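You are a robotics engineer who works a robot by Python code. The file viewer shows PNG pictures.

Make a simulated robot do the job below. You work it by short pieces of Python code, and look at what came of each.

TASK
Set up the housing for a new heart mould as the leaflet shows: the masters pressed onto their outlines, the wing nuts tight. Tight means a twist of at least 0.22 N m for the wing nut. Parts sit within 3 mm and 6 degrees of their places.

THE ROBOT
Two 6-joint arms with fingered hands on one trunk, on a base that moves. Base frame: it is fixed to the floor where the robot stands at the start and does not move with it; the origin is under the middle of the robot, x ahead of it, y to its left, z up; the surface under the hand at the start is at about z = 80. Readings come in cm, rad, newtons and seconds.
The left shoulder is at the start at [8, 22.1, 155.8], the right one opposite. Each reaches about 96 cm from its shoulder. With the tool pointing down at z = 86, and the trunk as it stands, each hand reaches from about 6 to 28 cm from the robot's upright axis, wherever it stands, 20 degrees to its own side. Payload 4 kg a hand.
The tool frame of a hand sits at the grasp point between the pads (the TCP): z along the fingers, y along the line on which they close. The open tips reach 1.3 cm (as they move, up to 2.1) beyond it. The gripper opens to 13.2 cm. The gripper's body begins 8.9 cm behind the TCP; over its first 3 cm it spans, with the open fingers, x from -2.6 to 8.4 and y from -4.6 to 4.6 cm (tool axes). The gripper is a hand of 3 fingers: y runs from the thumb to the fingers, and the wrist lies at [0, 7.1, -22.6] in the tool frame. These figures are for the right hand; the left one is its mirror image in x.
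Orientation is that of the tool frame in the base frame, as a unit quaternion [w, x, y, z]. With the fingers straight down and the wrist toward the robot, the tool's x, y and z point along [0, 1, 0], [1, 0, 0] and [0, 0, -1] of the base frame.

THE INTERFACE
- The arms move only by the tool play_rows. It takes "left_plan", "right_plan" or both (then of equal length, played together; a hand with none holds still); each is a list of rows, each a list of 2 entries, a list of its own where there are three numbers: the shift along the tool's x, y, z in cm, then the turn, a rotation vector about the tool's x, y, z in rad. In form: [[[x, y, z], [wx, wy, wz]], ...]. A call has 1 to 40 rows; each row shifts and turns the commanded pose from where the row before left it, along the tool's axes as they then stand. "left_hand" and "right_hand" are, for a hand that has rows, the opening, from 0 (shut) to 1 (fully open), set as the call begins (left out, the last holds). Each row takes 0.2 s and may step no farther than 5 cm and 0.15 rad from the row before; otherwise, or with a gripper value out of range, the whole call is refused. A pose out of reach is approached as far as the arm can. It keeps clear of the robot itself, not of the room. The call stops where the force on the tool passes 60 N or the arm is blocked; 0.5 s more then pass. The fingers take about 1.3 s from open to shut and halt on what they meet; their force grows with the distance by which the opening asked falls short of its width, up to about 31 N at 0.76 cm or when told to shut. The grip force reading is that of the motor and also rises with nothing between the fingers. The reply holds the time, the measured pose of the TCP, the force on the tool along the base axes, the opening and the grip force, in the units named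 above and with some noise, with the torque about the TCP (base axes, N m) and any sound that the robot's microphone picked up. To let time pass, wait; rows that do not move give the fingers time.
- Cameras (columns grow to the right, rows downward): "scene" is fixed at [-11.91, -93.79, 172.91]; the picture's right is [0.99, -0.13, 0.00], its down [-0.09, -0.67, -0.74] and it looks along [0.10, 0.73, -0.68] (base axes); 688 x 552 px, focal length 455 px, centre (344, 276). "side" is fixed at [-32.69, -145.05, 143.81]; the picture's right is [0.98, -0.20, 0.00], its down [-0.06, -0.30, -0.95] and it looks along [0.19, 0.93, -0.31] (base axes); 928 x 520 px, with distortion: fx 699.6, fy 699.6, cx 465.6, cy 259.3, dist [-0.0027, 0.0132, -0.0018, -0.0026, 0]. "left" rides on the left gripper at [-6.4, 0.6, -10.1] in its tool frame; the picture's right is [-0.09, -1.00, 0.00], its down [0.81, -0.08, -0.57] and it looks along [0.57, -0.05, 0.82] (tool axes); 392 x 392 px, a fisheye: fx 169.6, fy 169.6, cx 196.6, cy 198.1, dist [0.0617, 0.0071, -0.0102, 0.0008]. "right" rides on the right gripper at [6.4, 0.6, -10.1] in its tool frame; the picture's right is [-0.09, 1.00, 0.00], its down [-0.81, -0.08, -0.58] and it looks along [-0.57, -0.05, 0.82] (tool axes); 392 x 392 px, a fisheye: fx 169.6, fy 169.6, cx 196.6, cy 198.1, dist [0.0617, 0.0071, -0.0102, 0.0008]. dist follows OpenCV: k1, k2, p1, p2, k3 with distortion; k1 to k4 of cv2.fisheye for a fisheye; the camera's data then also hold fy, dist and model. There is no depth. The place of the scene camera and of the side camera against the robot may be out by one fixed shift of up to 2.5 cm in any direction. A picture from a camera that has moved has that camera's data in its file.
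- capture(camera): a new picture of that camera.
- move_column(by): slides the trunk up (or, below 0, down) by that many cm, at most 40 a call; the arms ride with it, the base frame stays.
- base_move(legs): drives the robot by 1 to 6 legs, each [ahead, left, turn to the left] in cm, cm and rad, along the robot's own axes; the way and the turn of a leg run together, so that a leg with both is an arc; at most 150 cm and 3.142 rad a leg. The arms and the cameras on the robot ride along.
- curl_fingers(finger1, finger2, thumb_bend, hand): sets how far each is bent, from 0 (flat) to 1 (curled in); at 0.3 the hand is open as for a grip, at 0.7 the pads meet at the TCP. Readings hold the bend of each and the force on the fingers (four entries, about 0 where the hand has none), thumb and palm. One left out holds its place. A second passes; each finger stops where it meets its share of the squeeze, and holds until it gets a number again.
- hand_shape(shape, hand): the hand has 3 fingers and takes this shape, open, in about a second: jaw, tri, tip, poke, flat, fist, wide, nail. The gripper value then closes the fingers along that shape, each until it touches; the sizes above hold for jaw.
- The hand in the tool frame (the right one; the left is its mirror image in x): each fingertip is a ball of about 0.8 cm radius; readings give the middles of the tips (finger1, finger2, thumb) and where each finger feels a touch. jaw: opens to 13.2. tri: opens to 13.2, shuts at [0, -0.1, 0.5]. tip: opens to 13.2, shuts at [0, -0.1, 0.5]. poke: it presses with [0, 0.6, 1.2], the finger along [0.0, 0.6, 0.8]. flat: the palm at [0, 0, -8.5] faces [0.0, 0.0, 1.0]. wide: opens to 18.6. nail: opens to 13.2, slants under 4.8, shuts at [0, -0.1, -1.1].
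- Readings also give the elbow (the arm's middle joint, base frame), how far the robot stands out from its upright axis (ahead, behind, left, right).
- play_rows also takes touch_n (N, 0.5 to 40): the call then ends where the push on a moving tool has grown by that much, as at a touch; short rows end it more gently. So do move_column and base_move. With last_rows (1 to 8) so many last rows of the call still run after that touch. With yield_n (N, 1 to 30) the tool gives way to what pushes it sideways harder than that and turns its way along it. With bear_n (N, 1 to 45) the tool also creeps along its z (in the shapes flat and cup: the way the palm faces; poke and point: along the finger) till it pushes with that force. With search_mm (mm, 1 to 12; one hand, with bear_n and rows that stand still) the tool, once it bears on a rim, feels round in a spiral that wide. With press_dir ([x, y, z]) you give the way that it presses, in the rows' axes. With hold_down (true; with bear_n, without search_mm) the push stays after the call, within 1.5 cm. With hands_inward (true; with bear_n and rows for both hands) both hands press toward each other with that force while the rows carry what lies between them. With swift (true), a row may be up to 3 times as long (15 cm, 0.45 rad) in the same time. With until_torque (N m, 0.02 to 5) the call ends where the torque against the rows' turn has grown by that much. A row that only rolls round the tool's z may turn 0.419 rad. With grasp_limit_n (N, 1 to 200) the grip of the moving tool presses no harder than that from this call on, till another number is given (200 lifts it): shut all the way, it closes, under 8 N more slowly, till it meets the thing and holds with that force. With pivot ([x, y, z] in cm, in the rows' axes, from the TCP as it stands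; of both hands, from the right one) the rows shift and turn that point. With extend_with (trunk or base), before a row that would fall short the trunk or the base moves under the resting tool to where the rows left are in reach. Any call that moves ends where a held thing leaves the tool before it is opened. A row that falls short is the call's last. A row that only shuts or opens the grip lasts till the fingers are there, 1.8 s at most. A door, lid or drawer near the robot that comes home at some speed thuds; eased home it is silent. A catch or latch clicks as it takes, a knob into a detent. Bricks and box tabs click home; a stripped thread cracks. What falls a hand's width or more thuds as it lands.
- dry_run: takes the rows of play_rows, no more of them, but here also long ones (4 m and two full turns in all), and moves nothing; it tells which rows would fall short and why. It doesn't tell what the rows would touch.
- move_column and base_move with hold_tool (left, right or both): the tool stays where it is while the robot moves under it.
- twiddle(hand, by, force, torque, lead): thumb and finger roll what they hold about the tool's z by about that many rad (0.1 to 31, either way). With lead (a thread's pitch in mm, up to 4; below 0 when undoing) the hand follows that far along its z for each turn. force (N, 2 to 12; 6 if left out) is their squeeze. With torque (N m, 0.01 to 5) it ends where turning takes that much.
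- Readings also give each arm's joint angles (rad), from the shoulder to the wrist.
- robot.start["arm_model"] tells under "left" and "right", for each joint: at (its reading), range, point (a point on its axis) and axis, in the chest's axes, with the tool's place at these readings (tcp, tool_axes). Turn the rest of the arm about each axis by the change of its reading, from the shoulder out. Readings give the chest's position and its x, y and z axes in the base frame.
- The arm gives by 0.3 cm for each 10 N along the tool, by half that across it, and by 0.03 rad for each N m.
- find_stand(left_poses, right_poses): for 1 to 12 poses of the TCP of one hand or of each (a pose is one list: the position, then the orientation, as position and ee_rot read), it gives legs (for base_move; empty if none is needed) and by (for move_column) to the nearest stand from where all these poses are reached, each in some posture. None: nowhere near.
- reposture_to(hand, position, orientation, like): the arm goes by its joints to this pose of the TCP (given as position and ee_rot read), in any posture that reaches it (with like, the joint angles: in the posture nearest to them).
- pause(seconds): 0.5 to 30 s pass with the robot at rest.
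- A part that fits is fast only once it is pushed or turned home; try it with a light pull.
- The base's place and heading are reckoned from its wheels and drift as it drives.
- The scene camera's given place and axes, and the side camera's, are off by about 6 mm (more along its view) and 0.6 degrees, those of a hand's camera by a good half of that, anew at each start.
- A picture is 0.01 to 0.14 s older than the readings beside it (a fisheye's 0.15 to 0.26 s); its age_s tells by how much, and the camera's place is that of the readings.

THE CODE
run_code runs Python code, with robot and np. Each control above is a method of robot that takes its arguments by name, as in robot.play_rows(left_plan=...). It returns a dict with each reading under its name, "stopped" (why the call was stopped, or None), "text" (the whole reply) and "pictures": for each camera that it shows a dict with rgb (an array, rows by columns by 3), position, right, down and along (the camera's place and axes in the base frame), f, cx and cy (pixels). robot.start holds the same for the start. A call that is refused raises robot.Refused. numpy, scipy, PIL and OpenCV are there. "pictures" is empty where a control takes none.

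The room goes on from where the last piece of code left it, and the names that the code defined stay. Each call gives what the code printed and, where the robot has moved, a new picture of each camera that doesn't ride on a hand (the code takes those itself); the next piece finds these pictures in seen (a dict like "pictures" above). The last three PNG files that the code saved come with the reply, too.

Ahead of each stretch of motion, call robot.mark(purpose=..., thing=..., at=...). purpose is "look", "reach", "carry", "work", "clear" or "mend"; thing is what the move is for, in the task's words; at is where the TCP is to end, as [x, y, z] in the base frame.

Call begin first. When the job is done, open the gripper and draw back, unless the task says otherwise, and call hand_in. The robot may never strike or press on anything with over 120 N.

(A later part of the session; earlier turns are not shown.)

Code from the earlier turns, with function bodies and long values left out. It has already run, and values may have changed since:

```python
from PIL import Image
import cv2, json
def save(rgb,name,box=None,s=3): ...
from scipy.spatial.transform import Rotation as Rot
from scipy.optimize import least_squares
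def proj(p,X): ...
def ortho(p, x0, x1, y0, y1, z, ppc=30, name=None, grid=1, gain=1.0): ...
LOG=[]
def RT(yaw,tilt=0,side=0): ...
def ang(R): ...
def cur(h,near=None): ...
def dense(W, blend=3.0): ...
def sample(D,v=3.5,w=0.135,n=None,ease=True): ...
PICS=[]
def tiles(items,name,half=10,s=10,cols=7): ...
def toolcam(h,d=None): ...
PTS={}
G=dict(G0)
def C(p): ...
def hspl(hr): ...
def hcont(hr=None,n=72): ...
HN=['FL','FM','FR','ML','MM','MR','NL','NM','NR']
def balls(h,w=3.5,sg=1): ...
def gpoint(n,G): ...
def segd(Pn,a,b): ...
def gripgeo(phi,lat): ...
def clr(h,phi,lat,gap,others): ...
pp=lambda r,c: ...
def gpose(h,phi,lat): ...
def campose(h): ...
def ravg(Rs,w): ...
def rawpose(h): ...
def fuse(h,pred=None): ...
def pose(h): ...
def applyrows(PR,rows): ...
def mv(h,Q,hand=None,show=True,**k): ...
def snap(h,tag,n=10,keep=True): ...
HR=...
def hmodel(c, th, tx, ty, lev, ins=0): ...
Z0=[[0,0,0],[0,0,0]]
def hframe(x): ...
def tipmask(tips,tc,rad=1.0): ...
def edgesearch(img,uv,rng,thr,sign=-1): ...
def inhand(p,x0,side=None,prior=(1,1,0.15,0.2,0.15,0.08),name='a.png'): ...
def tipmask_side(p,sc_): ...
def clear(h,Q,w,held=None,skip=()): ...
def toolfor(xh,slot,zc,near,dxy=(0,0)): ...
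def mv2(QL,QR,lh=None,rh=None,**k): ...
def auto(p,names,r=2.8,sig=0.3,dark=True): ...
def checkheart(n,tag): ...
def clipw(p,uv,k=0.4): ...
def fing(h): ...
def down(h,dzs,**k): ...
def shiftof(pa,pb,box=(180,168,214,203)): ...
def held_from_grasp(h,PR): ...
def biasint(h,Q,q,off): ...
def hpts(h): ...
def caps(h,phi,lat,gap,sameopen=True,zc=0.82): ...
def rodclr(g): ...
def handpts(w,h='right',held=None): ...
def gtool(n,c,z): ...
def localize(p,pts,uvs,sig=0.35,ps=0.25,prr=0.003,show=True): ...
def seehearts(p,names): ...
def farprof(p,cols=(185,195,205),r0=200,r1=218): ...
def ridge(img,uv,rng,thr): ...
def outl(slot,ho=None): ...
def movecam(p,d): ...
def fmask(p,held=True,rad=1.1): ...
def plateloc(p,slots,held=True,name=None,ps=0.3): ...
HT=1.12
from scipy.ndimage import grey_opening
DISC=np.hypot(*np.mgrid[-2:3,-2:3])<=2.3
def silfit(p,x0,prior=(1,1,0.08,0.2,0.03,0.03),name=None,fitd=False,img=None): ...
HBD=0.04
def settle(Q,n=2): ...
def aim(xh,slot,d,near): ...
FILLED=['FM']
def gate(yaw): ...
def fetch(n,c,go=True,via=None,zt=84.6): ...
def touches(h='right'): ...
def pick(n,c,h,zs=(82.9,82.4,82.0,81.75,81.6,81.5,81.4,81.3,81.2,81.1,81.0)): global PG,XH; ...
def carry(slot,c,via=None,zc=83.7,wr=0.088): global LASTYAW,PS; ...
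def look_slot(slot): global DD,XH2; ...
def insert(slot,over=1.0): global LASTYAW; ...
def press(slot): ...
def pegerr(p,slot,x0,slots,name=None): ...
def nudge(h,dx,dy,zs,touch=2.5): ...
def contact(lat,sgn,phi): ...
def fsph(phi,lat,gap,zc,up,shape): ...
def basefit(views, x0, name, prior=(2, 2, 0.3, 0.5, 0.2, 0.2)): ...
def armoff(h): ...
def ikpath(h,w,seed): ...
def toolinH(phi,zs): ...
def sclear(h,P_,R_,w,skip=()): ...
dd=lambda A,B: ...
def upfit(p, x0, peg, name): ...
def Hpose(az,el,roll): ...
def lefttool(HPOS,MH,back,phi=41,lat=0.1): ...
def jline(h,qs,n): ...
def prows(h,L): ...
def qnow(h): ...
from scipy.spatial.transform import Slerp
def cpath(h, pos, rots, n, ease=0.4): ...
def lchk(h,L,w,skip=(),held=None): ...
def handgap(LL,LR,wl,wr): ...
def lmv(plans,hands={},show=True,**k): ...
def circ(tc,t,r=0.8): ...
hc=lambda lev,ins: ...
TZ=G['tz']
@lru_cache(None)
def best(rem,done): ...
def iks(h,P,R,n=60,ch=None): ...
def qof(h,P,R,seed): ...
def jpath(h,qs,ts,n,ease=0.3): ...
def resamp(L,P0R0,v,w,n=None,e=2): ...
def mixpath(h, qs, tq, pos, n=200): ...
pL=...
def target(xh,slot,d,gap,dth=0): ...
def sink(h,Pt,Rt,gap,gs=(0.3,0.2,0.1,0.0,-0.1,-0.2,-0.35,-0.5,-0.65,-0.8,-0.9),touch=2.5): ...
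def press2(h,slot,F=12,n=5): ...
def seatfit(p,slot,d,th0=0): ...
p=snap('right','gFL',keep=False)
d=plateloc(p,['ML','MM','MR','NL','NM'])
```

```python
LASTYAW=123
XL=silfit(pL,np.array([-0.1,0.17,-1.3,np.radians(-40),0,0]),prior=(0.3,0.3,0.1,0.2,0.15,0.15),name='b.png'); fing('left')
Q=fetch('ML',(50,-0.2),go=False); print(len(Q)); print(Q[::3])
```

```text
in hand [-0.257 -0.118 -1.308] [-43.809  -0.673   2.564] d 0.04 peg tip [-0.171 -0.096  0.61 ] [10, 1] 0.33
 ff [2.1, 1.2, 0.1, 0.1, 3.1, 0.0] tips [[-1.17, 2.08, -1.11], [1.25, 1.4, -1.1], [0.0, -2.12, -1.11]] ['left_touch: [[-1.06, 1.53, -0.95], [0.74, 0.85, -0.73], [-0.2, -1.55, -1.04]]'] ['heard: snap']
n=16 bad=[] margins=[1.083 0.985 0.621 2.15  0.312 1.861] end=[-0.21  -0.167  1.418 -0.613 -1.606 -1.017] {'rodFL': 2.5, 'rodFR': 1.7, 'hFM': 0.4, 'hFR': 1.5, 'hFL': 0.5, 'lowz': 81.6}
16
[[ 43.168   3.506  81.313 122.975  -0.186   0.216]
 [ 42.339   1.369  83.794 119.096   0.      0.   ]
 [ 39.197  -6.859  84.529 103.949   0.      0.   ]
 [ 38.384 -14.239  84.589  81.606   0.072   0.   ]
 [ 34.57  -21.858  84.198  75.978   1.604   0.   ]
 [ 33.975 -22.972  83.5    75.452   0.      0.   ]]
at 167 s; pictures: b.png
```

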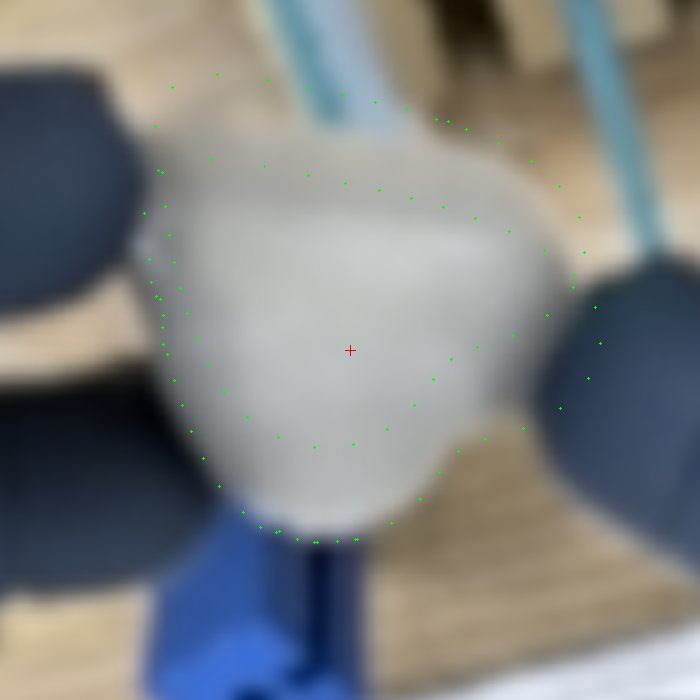

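```python
def Q2L(Q): return [(q[:3].copy(),RT(*q[3:])) for q in Q]
def wplan(h,W,near=None,blend=2.5,v=3,w=0.135,n=None,start=None):
    c=cur(h,W[0][3] if near is None else near) if start is None else start
    return sample(dense([c]+list(W),blend),v=v,w=w,n=n)
HSK=lambda:tuple('h'+s for s in FILLED)
def fetchpath(n,c,zt=84.8):
    w0=cur('right',LASTYAW); w=gtool(n,c,83.6); a,b=gate(w0[3]); a[2]=b[2]=zt
    W=[np.r_[w0[:2],84.4,w0[3],0,0],a,b,np.r_[w[:2]+(np.array(b[:2])-w[:2])*0.1,84.4,w[3]+(b[3]-w[3])*0.08,2,0],w]
    Q=wplan('right',W,near=LASTYAW,blend=2.0,v=2.6); return np.vstack([w0,w0+[0,0,0.5,0,0,0],Q[(Q[:,2]>w0[2]+0.9)]])
QR=fetchpath('ML',(50,-0.2)); LR=Q2L(QR); lchk('right',LR[3:],3.5)
XL=np.array([-0.2,-0.05,-1.3,np.radians(-38),0,0])
Pt,Rt=target(XL,'ML',np.zeros(6),1.0); at=ang(Rt); print(Pt,at)
QL=wplan('left',[[38.3,10,88,-130,0,0],np.r_[Pt[:2]+[0,0.5],84.6,at[0],0,0],np.r_[Pt,at[0],0,0]],v=1.4,w=0.08); LL=Q2L(QL)
lchk('left',LL,2.2,held=[[0,0,-0.6,1.5]])
N=max(len(LL)+3,len(LR))+2
LL=[pose('left')]*3+LL; LL+=[LL[-1]]*(N-len(LL)); LR+=[LR[-1]]*(N-len(LR)); print(N,handgap(LL,LR,2.2,3.5).round(1))
```

```text
right n 13 bad [] margins [1.087 0.977 0.889 2.18  0.312 1.847] end [-0.214 -0.174  1.419 -0.611 -1.603 -1.01 ] dq 0.28 step [3.181 0.129] {'rodFL': 3.7, 'rodFR': 1.8, 'hFM': 1.9, 'hFR': 2.0, 'hFL': 2.0, 'lowz': 83.9}
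[38.776  3.613 83.26 ] [-143.338   -0.       0.   ]
left n 18 bad [] margins [1.132 0.836 0.747 2.119 0.614 1.308] end [-0.735 -0.028  1.263 -0.743 -1.192 -1.496] dq 0.05 step [1.324 0.045] {'rodFL': 1.7, 'rodNL': 3.0, 'hFM': 3.6, 'hFL': 1.8, 'lowz': 82.4}
23 [2.6 2.4 2.1 0.6 0.6 0.8 1.  1.5 2.2 3.2 4.3 5.4 6.2 7.2 8.  7.4 6.4 5.5 4.6 3.9 3.7 3.7 3.7]
at 167 s; pictures: none, as the robot has not moved
```

```python
LR=Q2L(QR); LL=[pose('left')]*7+Q2L(QL); N=len(LL)+2
LL+=[LL[-1]]*(N-len(LL)); LR+=[LR[-1]]*(N-len(LR)); print(N,handgap(LL,LR,2.2,3.5).round(1))
rr=prows('right',LR); rr[0][0][2]-=0.4
robot.mark(purpose='carry',thing='heart master',at=[Pt[0],Pt[1],81.5])
r=lmv({'left':LL,'right':rr},{'right':3.5/13.2}); fuse('right'); fing('left'); fing('right')
PS=snap('left','slotML'); DD=plateloc(PS,[s for s in HN if s not in FILLED],name='a.png'); XL2=silfit(PS,XL,prior=(1,1,0.05,0.2,0.08,0.08),name='b.png')
```

```text
27 [ 2.6  2.4  2.1  1.1  2.2  3.5  5.   6.1  7.   7.9  9.  10.1 10.9 11.9 12.6 11.9 10.7  9.5  8.4  7.4  6.4  5.5  4.6  3.9  3.7  3.7  3.7]
t=173.2 stopped=None
 left [  38.699    3.554   83.332 -143.17     0.107   -0.234] F=[-0.2 -0.3 -0.3] T=[-0.01  0.02  0.  ] w=2.19 gf=4.2
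 right [ 33.825 -23.009  83.624  75.519   0.154   0.016] F=[-0.1  0.6  0.5] T=[-0.01  0.01  0.  ] w=3.41 gf=0.1
 ff [2.1, 1.1, 0.0, 0.1, 3.0, 0.0] tips [[-1.17, 2.08, -1.11], [1.25, 1.4, -1.1], [0.0, -2.12, -1.11]] ['left_touch: [[-1.08, 1.43, -1.07], [0.7, 0.9, -0.76], [-0.16, -1.42, -1.04]]'] []
 ff [0.0, 0.1, 0.0, 0.0, 0.0, 0.1] tips [[1.18, 2.47, -1.15], [-1.22, 2.46, -1.14], [-0.06, -2.58, -1.18]] [] []
hand offset [-0.109 -0.154  0.12 ] [ 0.003 -0.056  0.055] {'ML': 33, 'MR': 30, 'NL': 72, 'NM': 24} med 0.08
in hand [-0.028 -0.097 -1.251] [-37.61   -5.332  -4.253] d 0.03 peg tip [-0.17   0.081  0.656] [22, 26] 0.4
at 173 s; pictures: scene, side, a.png, b.png
```

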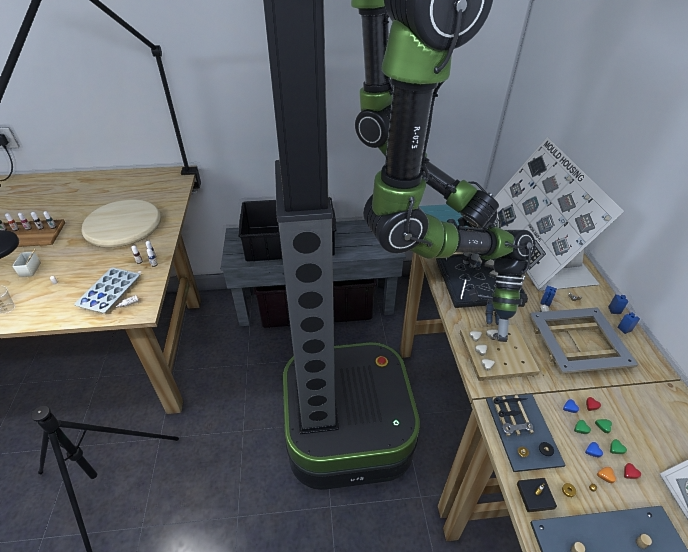

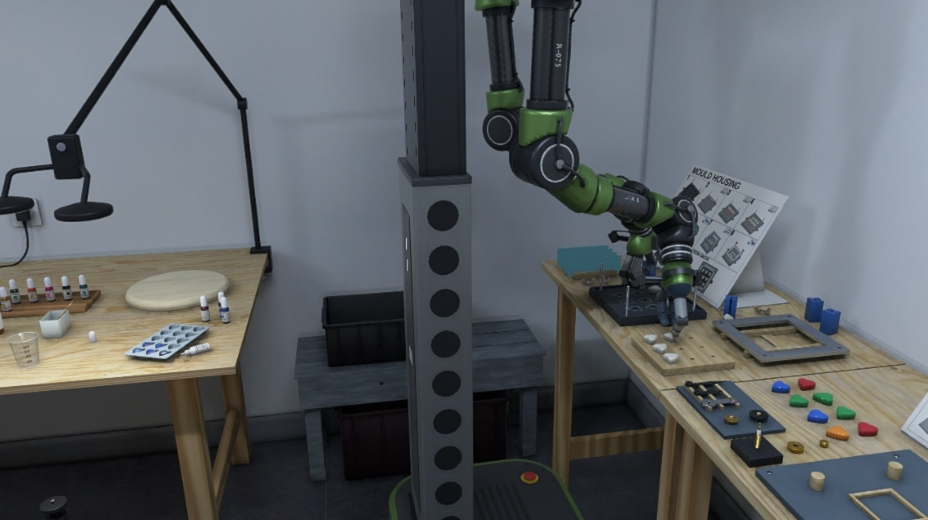

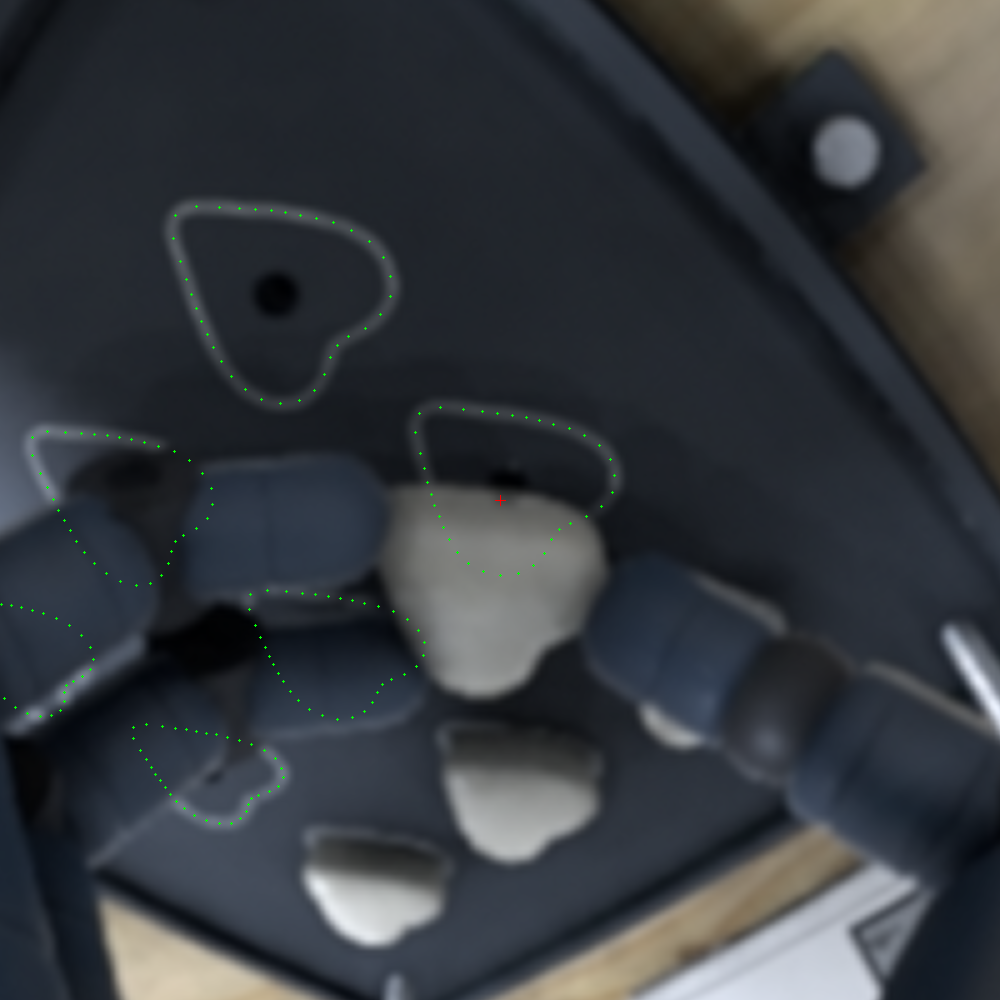

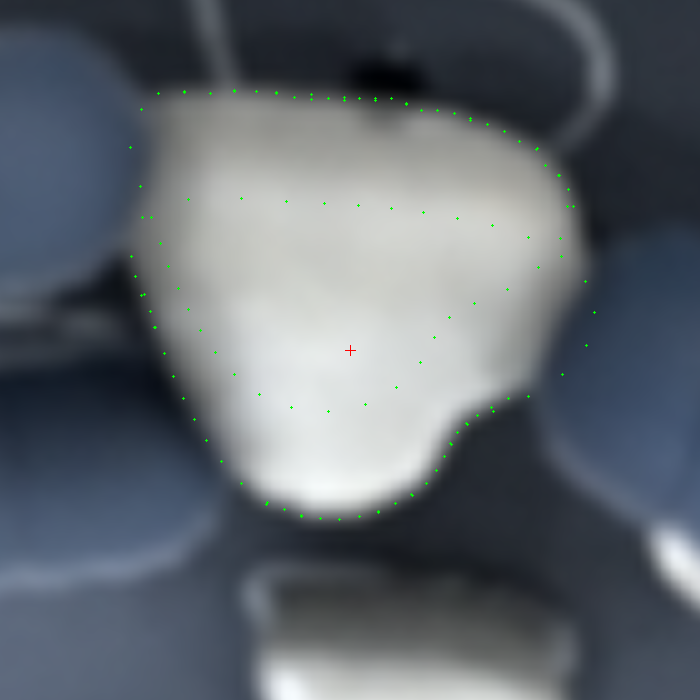

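```python
def goin(h,xh,slot,d,bias=(0,0),gs=(0.75,0.55,0.4,0.3,0.2,0.1,0.0,-0.1,-0.2,-0.35,-0.5,-0.65,-0.8,-0.9),touch=2.5):
    Pt,Rt=target(xh,slot,d,0.0); Pt=Pt+(Rt[:,:2]@bias)*[1,1,0]; Pt[2]-=d[2]*0.5; P0,R0=pose(h); g0=P0[2]-Pt[2]; print('aim',Pt,ang(Rt),'gap now',g0.round(2))
    gs=[g for g in gs if g<g0-0.05]; S=Slerp([0,1],Rot.from_matrix([R0,Rt])); n=max(2,int(np.ceil(Rot.from_matrix(R0.T@Rt).magnitude()/0.05)))
    gs=list(np.linspace(g0,gs[0],n+1)[1:-1])+gs; L=[]
    for i,g in enumerate(gs):
        u=min(1,(i+1)/n); L.append((np.r_[P0[:2]+(Pt[:2]-P0[:2])*u,Pt[2]+g],S(u).as_matrix()))
    r=lmv({h:L},touch_n=touch); fing(h); e=pose(h)[0][2]-Pt[2]; print('peg tip over plate',e.round(2)); return e
e=goin('left',XL2,'ML',DD)
PS=snap('left','slotML2',keep=False); DD=plateloc(PS,[s for s in HN if s not in FILLED],name='a.png'); XL3=silfit(PS,XL2,prior=(1,1,0.05,0.2,0.08,0.08),name='b.png')
```

```text
aim [38.893  3.871 82.251] [-143.584   -5.327    4.266] gap now 1.08
t=177.0 stopped=stopped in row 16 (left hand): the force on the tool changed by as much as was asked; the commanded pose now lies on the row's line, as far along as the tool got
 left [  38.939    3.906   81.489 -143.979   -5.314    4.176] F=[-0.4 -2.3  0.8] T=[0.03 0.   0.  ] w=2.13 gf=5.0
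 ff [2.5, 3.0, 0.1, 0.0, 3.0, 0.0] tips [[-1.17, 2.08, -1.11], [1.15, 1.37, -1.08], [0.0, -2.12, -1.11]] ['left_touch: [[-1.06, 1.42, -1.1], [0.65, 0.92, -0.45], [-0.17, -1.43, -1.0]]'] []
peg tip over plate -0.76
hand offset [-0.101 -0.122  0.181] [-0.079 -0.045  0.056] {'MM': 26, 'MR': 45, 'NL': 57, 'NM': 2} med 0.1
in hand [ 0.033 -0.086 -1.23 ] [-38.039  -3.231  -6.438] d 0.04 peg tip [-0.182  0.022  0.675] [21, 25] 0.67
at 177 s; pictures: scene, side, a.png, b.png
```

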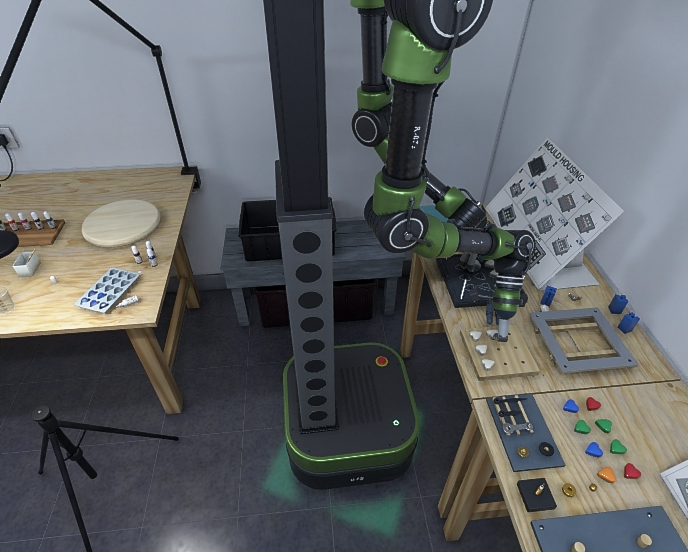

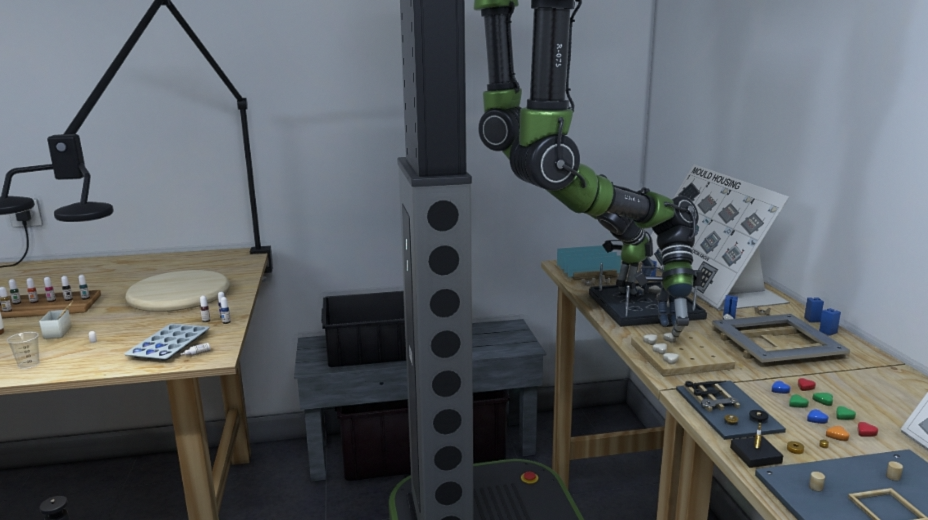

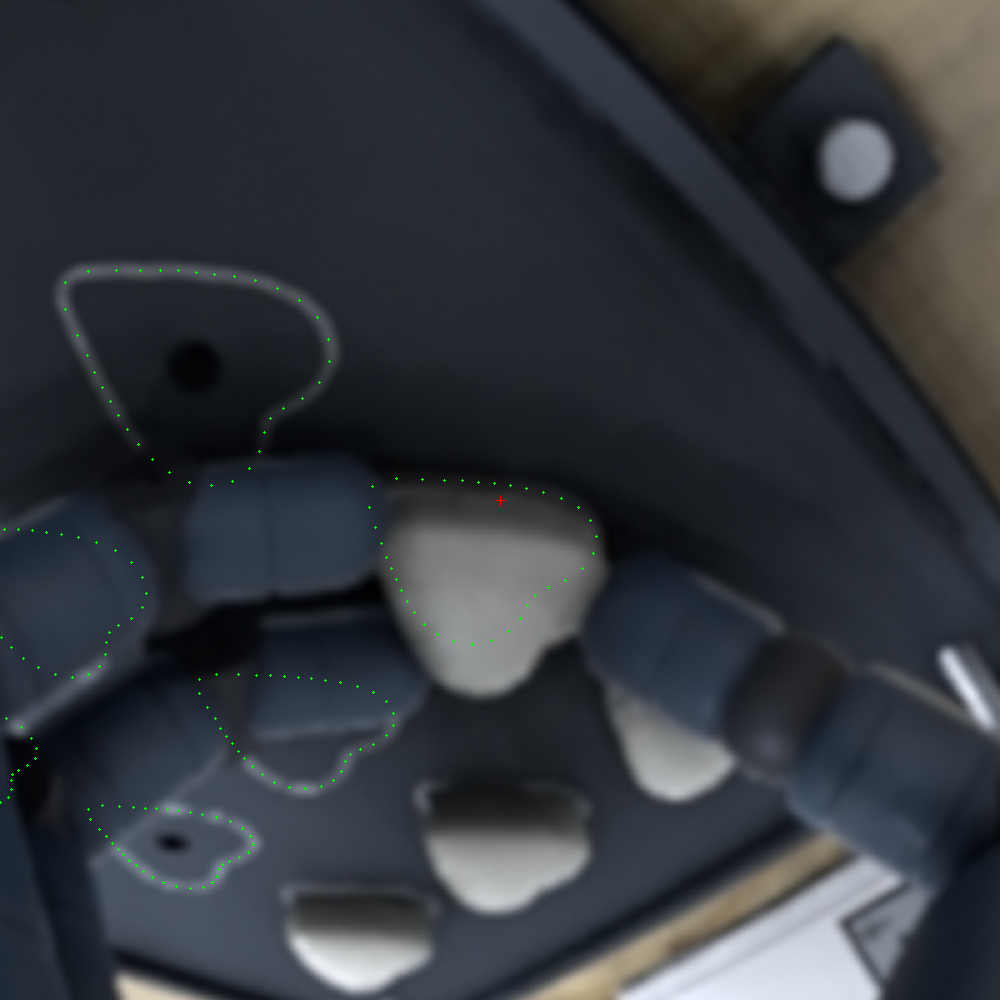

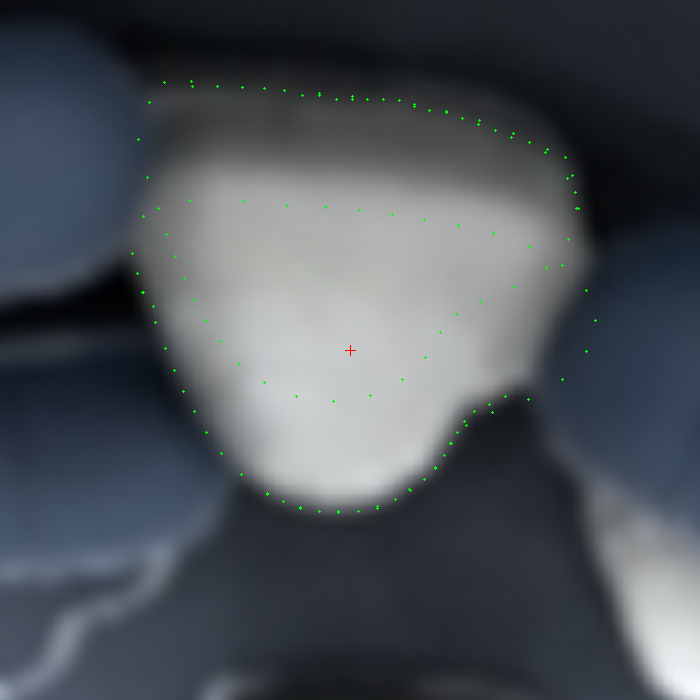

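```python
def seatfit(p,slot,d,th0=0,ret=False):
    q=movecam(p,d); a=np.asarray(p['rgb']); img=grey_opening(np.maximum(a[...,0],a[...,1]),footprint=DISC)
    g=gpoint('h_'+slot,G); u=proj(q,np.r_[g[:2],82.8]).round().astype(int); img=np.minimum(img,np.percentile(img[u[1]-5:u[1]+5,u[0]-5:u[0]+5],40)*0.6)
    m=tipmask(p['tips'],toolcam(p['hand']),0.97); x=np.r_[0,0,0,np.radians(th0)]
    def L(x,lev,ins):
        th=np.pi+G['pt']+x[3]; c_,s_=np.cos(th),np.sin(th); return np.c_[hcont(HR-ins)@np.array([[c_,s_],[-s_,c_]])+g[:2]+x[:2],np.full(72,81.65+HT+0.05+x[2]+lev)]
    ins=lambda poly,e:cv2.pointPolygonTest(poly.astype(np.float32),(float(e[0]),float(e[1])),True)
    for it in range(4):
        A,B=proj(q,L(x,0,0)),proj(q,L(x,-HT,-HBD)); rg=4 if it<2 else 2
        E=[e for e in edgesearch(img,A,rg,6) if m(e[1]) and ins(B,A[e[0]])<-1]
        def res(y):
            U=proj(q,L(y,0,0)); return np.r_[y/[0.05,0.05,0.2,0.3],[(U[i]-e)@n/0.6 for i,e,n in E]]
        s=least_squares(res,x,loss='soft_l1'); x=s.x
    print(slot,'dxy',x[:2],'dz',x[2].round(2),'turn',np.degrees(x[3]).round(1),len(E),np.sqrt(np.mean(s.fun[4:]**2)).round(2))
    global TURN; TURN=np.degrees(x[3])
    return (p,proj(q,np.r_[g[:2],82.5]),slot,proj(q,L(x,0,0))[::2],proj(q,L(x,-HT,-HBD))[::3])
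T_=[seatfit(PS,'FM',DD),seatfit(PS,'ML',DD)]; tiles(T_,'a.png',half=35,s=10,cols=2)
if abs(TURN)<2.5: print(press2('left','ML'))
```

```text
FM dxy [0.003 0.052] dz 0.04 turn 2.8 51 0.89
ML dxy [0.059 0.041] dz 0.05 turn 0.5 21 0.2
t=178.1 stopped=None
 left [  38.801    3.825   81.397 -143.939   -5.208    4.06 ] F=[-2.7 -2.5 11.2] T=[ 0.    0.21 -0.02] w=2.28 gf=6.3
 ff [12.1, 4.4, 0.0, 0.1, 6.6, 0.0] tips [[-1.22, 1.86, -1.36], [1.23, 1.43, -1.1], [-0.03, -2.1, -1.25]] ['left_touch: [[-1.35, 1.87, -0.66], [0.75, 0.86, -0.49], [-0.2, -1.52, -1.01]]'] ['heard: snap']
True
at 178 s; pictures: scene, side, a.png, r.png
```

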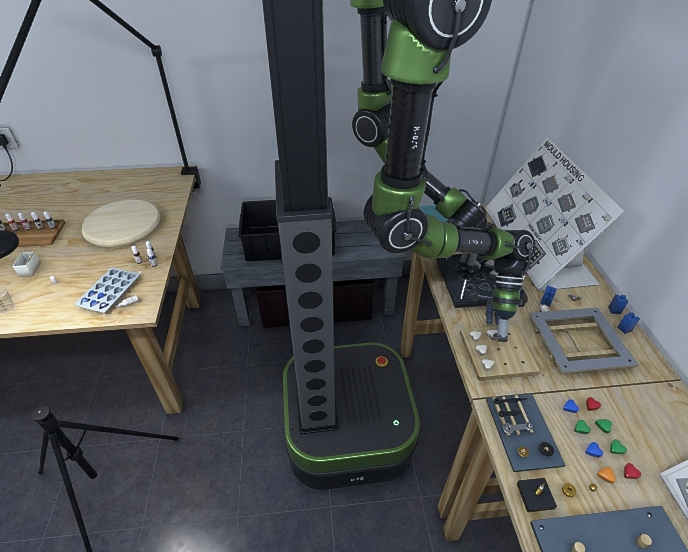

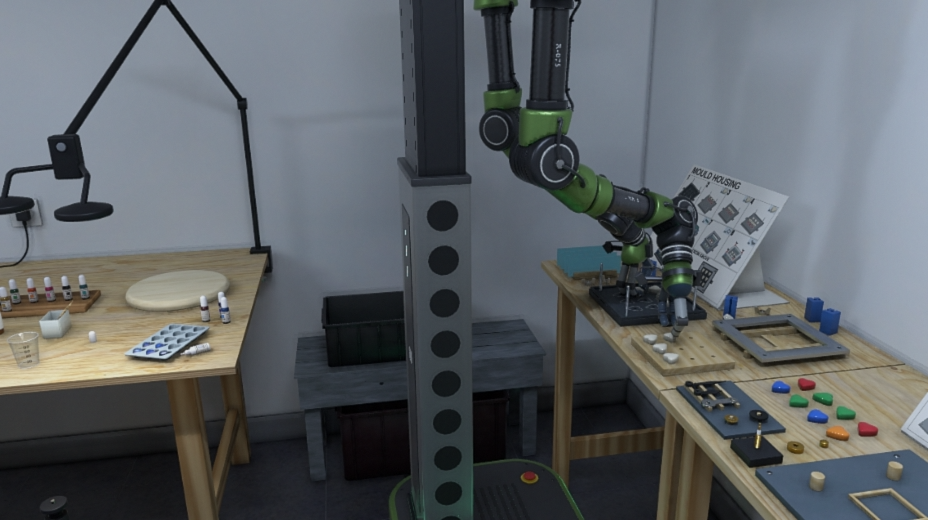

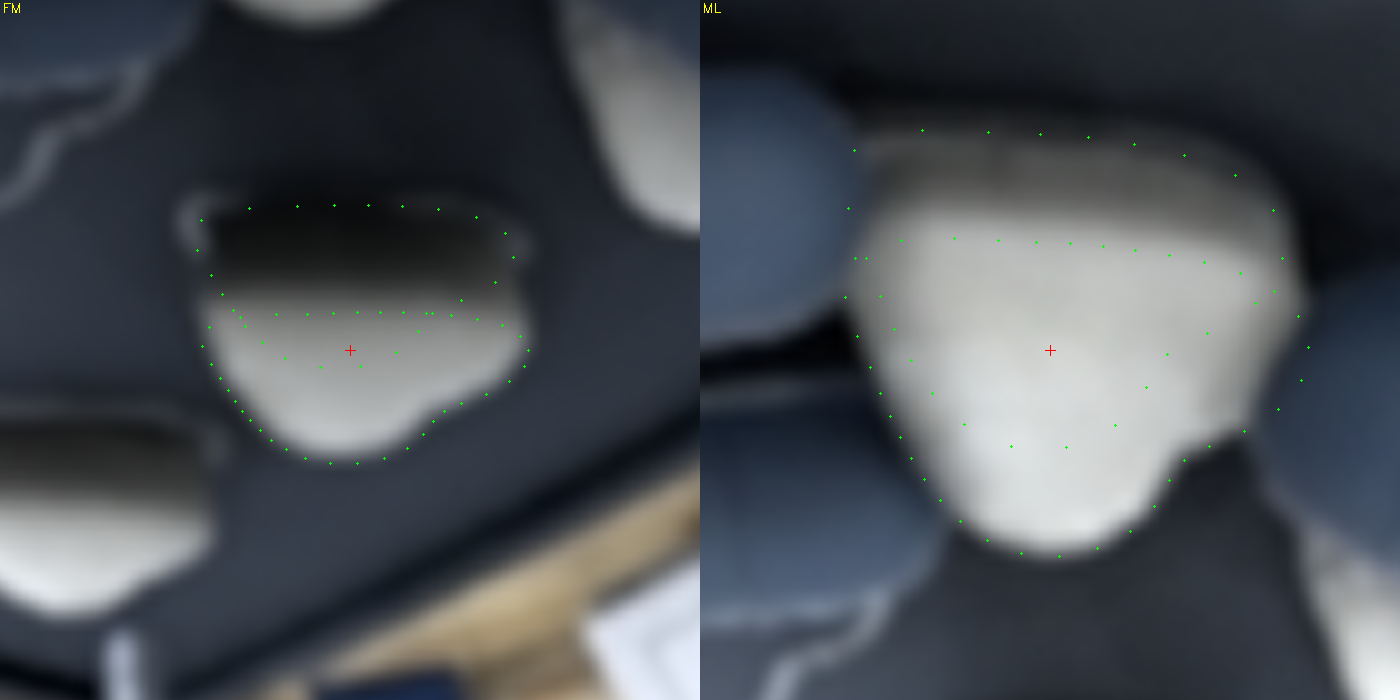

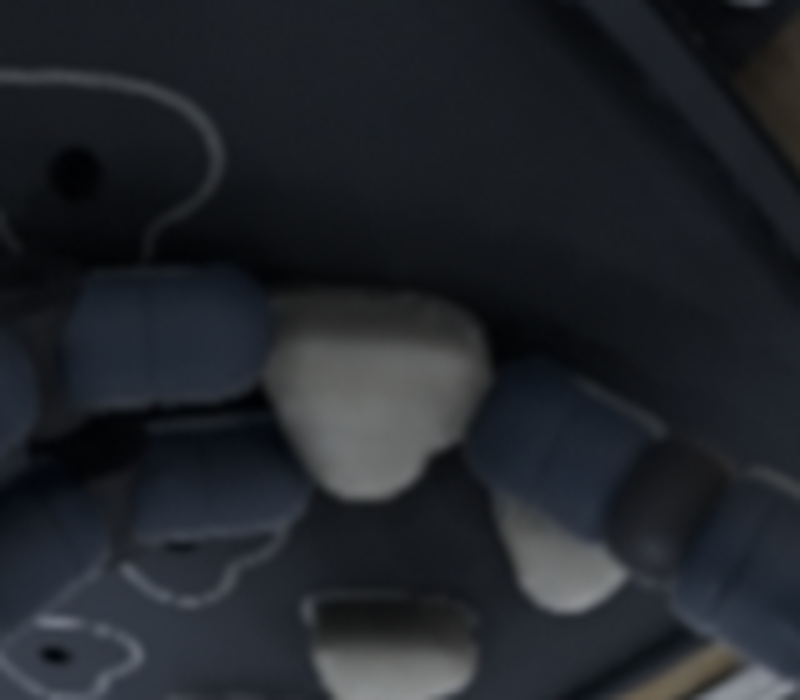

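```python
print([(i,p.get('tag'),p.get('hand'),None if 'tcp' not in p else p['tcp'][0].round(0)) for i,p in enumerate(PICS)])
ims=[]
for i,p in enumerate(PICS):
    if p.get('hand'):
        for k in['pD']:
            X=np.r_[PTS[k][:2],85.2]; q=C(p); v=X-q['position']; dist=np.linalg.norm(v); a=np.degrees(np.arccos(v@q['along']/dist))
            if a<62 and dist<45: ims.append((p,proj(q,X-[0,0,1]),'%d %s %.0f'%(i,k,dist)))
tiles(ims,'a.png',half=25,s=6,cols=5)
```

```text
[(0, 'start', 'left', array([57., 40., 94.])), (1, 'start', 'right', array([ 60., -22.,  94.])), (2, 'leaflet', 'left', array([50., 22., 99.])), (3, 'hearts0', 'right', array([ 35., -26.,  93.])), (4, 'pre1', 'right', array([ 34., -32.,  88.])), (5, 'pre2', 'right', array([ 38., -27.,  86.])), (6, 'plate1', 'right', array([ 39., -12.,  93.])), (7, 'park', 'left', array([ 46.,  27., 102.])), (8, 'plateFL', 'right', array([42.,  2., 89.])), (9, 'slotFM', 'right', array([43., -1., 84.])), (10, 'slotFR', 'right', array([43., -5., 83.])), (11, 'upside', 'right', array([37.,  4., 84.])), (12, 'ho1', 'left', array([37.,  2., 97.])), (13, 'wait', 'left', array([36., 23., 93.])), (14, 'slotFL', 'right', array([43.,  3., 83.])), (15, 'slotFL2', 'right', array([43.,  4., 83.])), (16, 'slotML', 'left', array([39.,  4., 83.]))]
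at 178 s; pictures: a.png
```

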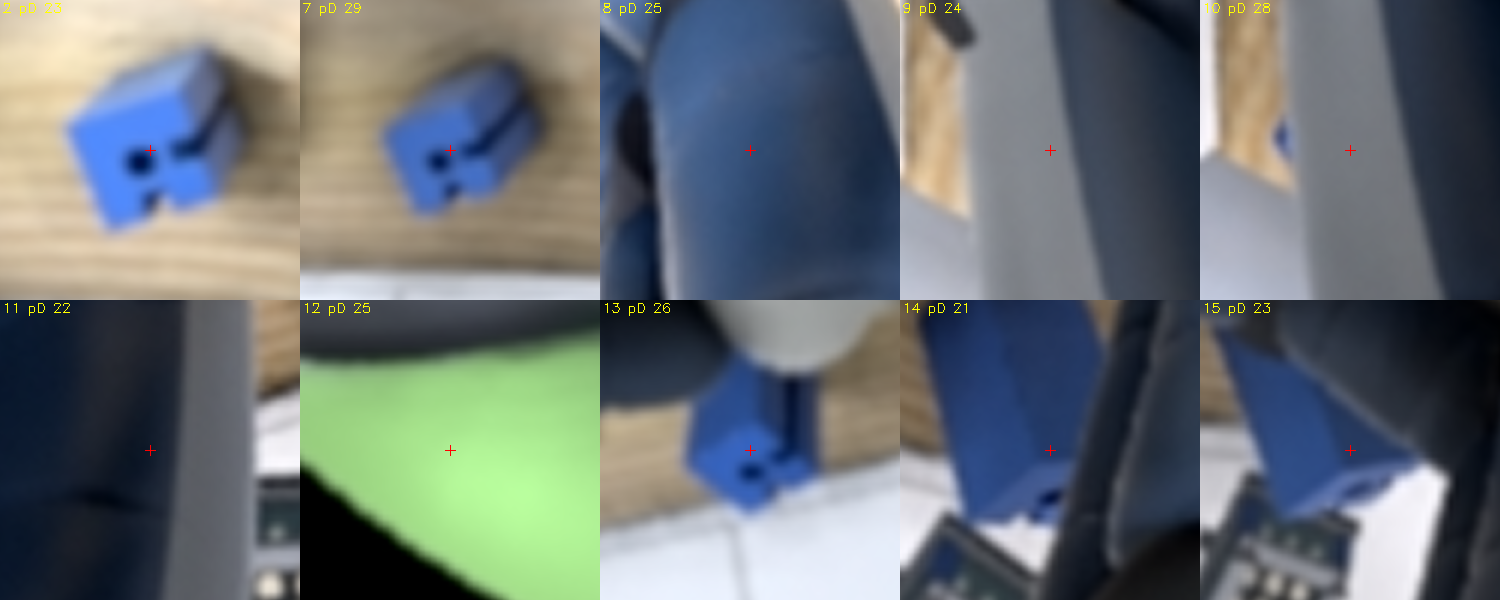

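```python
def orth(p,c,z,half=2.5,ppc=60,lab=''):
    im=ortho(C(p),c[0]-half,c[0]+half,c[1]-half,c[1]+half,z,ppc); im=np.ascontiguousarray(im); cv2.putText(im,lab,(2,12),0,0.45,(255,255,0),1); n=im.shape[0]//2; cv2.drawMarker(im,(n,n),(255,0,0),cv2.MARKER_CROSS,10,1); return im
def grid(ims,name,cols=4):
    ims=list(ims)
    while len(ims)%cols: ims.append(np.zeros_like(ims[0]))
    Image.fromarray(np.vstack([np.hstack(ims[i:i+cols]) for i in range(0,len(ims),cols)])).save(name)
ims=[]
for k in['pA','pB','pC','pD']:
    for i,p in enumerate(PICS):
        X=np.r_[PTS[k][:2],85.2]; q=C(p); v=X-q['position']; dist=np.linalg.norm(v); a=np.degrees(np.arccos(v@q['along']/dist))
        if a<64 and dist<45 and i in(0,1,2,3,4,5,6,7,13): ims.append(orth(p,X,85.2,lab='%d %s %.0f'%(i,k,dist)))
grid(ims,'a.png',5); print({k:PTS[k] for k in PTS})
```

```text
{'nutL': array([48.177, 25.704, 80.655]), 'nutR': array([ 62.552, -11.701,  80.775]), 'pA': array([ 54.169, -11.884,  85.151]), 'pB': array([ 71.571, -17.258,  85.155]), 'pC': array([ 70.463, -23.908,  85.155]), 'pD': array([47.868, 17.037, 85.153]), 'scrR': array([ 38.283, -12.376,  80.782]), 'nutL2': array([30.821, 16.346, 80.999]), 'nutL3': array([35.776, 16.608, 80.926]), 'scrL': array([38.813, 10.873, 80.843])}
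at 178 s; pictures: a.png
```

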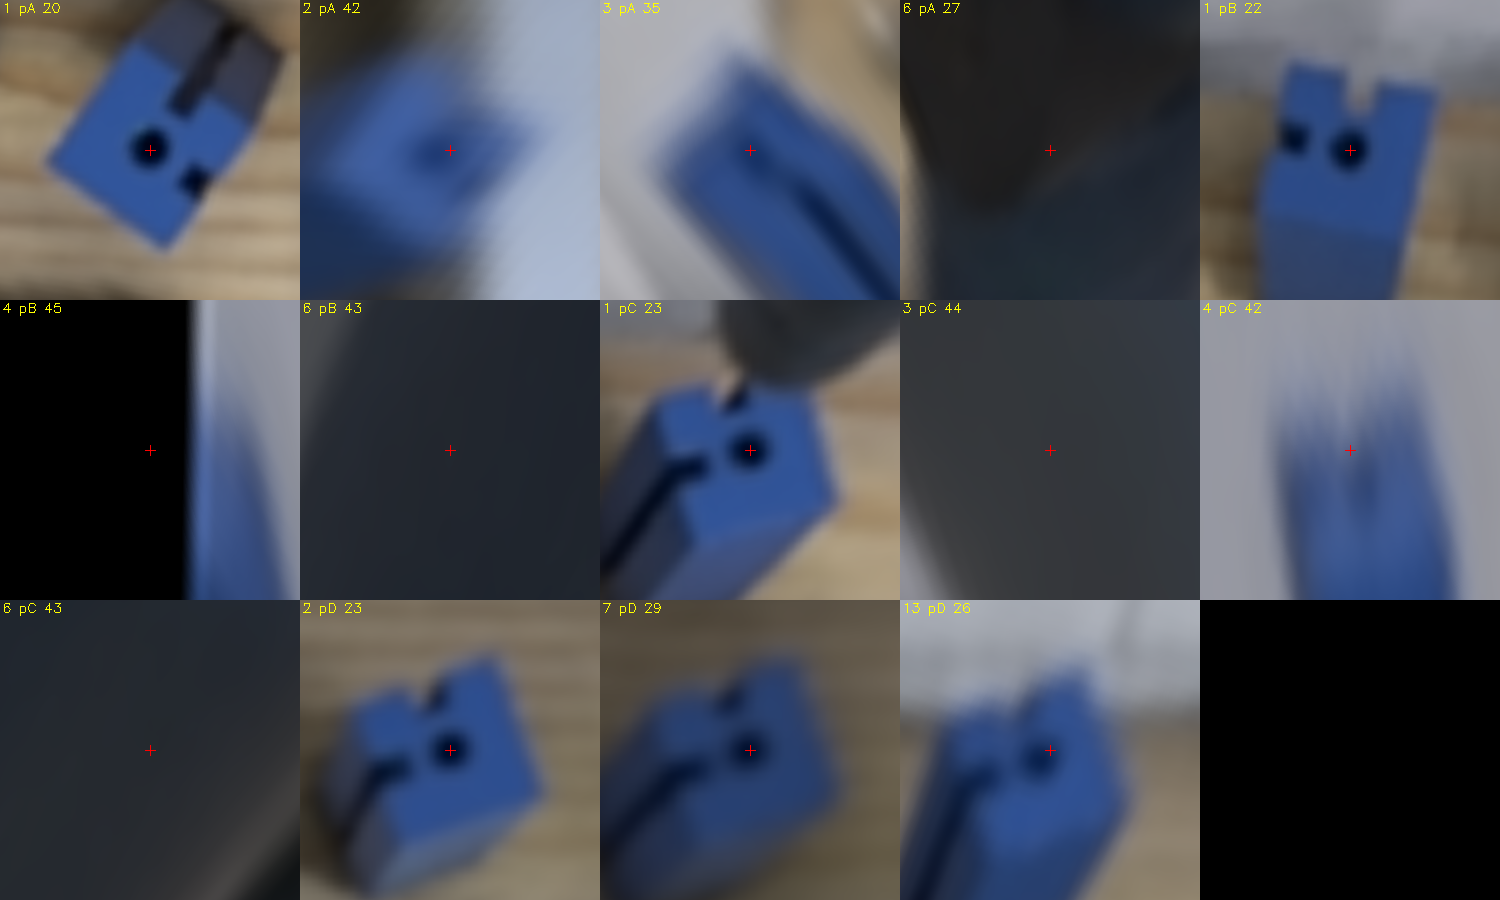

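```python
w0=cur('left',-144)
QL=wplan('left',[np.r_[w0[:2],84.6,w0[3],0,0],[39.5,8,89.5,-130,0,0],[45,16,93,-88,3,0],[47.0,17.5,92.5,-72,5,0]],near=-144,blend=2.5,v=2.6,w=0.12)
QL=np.vstack([w0,w0+[0,0,0.5,0,0,0],QL[QL[:,2]>w0[2]+0.9]]); LL=Q2L(QL); ok=lchk('left',LL[3:],3.4)
print(handgap(LL,[pose('right')]*len(LL),3.4,3.4).round(1))
for sl,yw in[('MR',-131),('MM',131),('NL',-131),('NM',131),('NM',-131),('NR',131)]:
    print(sl,handgap(LL[-1:],[(np.r_[gpoint('h_'+sl,G)[:2],84.5],RT(yw))],3.4,3.4).round(1))
if ok:
    rl=prows('left',LL); rl[0][0][2]-=0.4
    robot.mark(purpose='clear',thing='heart master',at=QL[-1,:3].tolist())
    r=lmv({'left':rl+[Z0]},{'left':3.4/13.2}); fuse('left')
    n='ML'; p,h,ed=checkheart(n,'pre'+n); tiles([(p,proj(C(p),np.r_[h[:2],TZ+.55]),n,ed)],'a.png',half=60,s=6,cols=1)
    pL=snap('left','overD'); save(pL['rgb'],'l.png',s=3)
```

```text
left n 13 bad [] margins [1.146 1.062 1.04  2.123 0.189 1.461] end [-0.226  0.112  1.394 -0.531 -1.818 -1.081] dq 0.21 step [3.393 0.113] {'rodFL': 1.8, 'hFL': 3.0, 'hML': 2.6, 'lowz': 85.0}
[ 5.   4.9  4.5  4.3  5.4  6.9  8.3  9.4 10.8 12.4 14.1 15.9 17.6 19.1 20.3 21. ]
MR [12.6]
MM [5.3]
NL [8.2]
NM [7.9]
NM [11.1]
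NR [11.3]
t=182.0 stopped=None
 left [ 46.953  17.585  92.453 -71.837   5.162   0.337] F=[-0.4  0.7 -0.6] T=[ 0.02 -0.01 -0.02] w=3.43 gf=0.0
seen ML [ 33.858 -22.796] 25.9 model [ 33.819 -22.776] 25.5 60 0.016
at 182 s; pictures: scene, side, a.png, l.png
```

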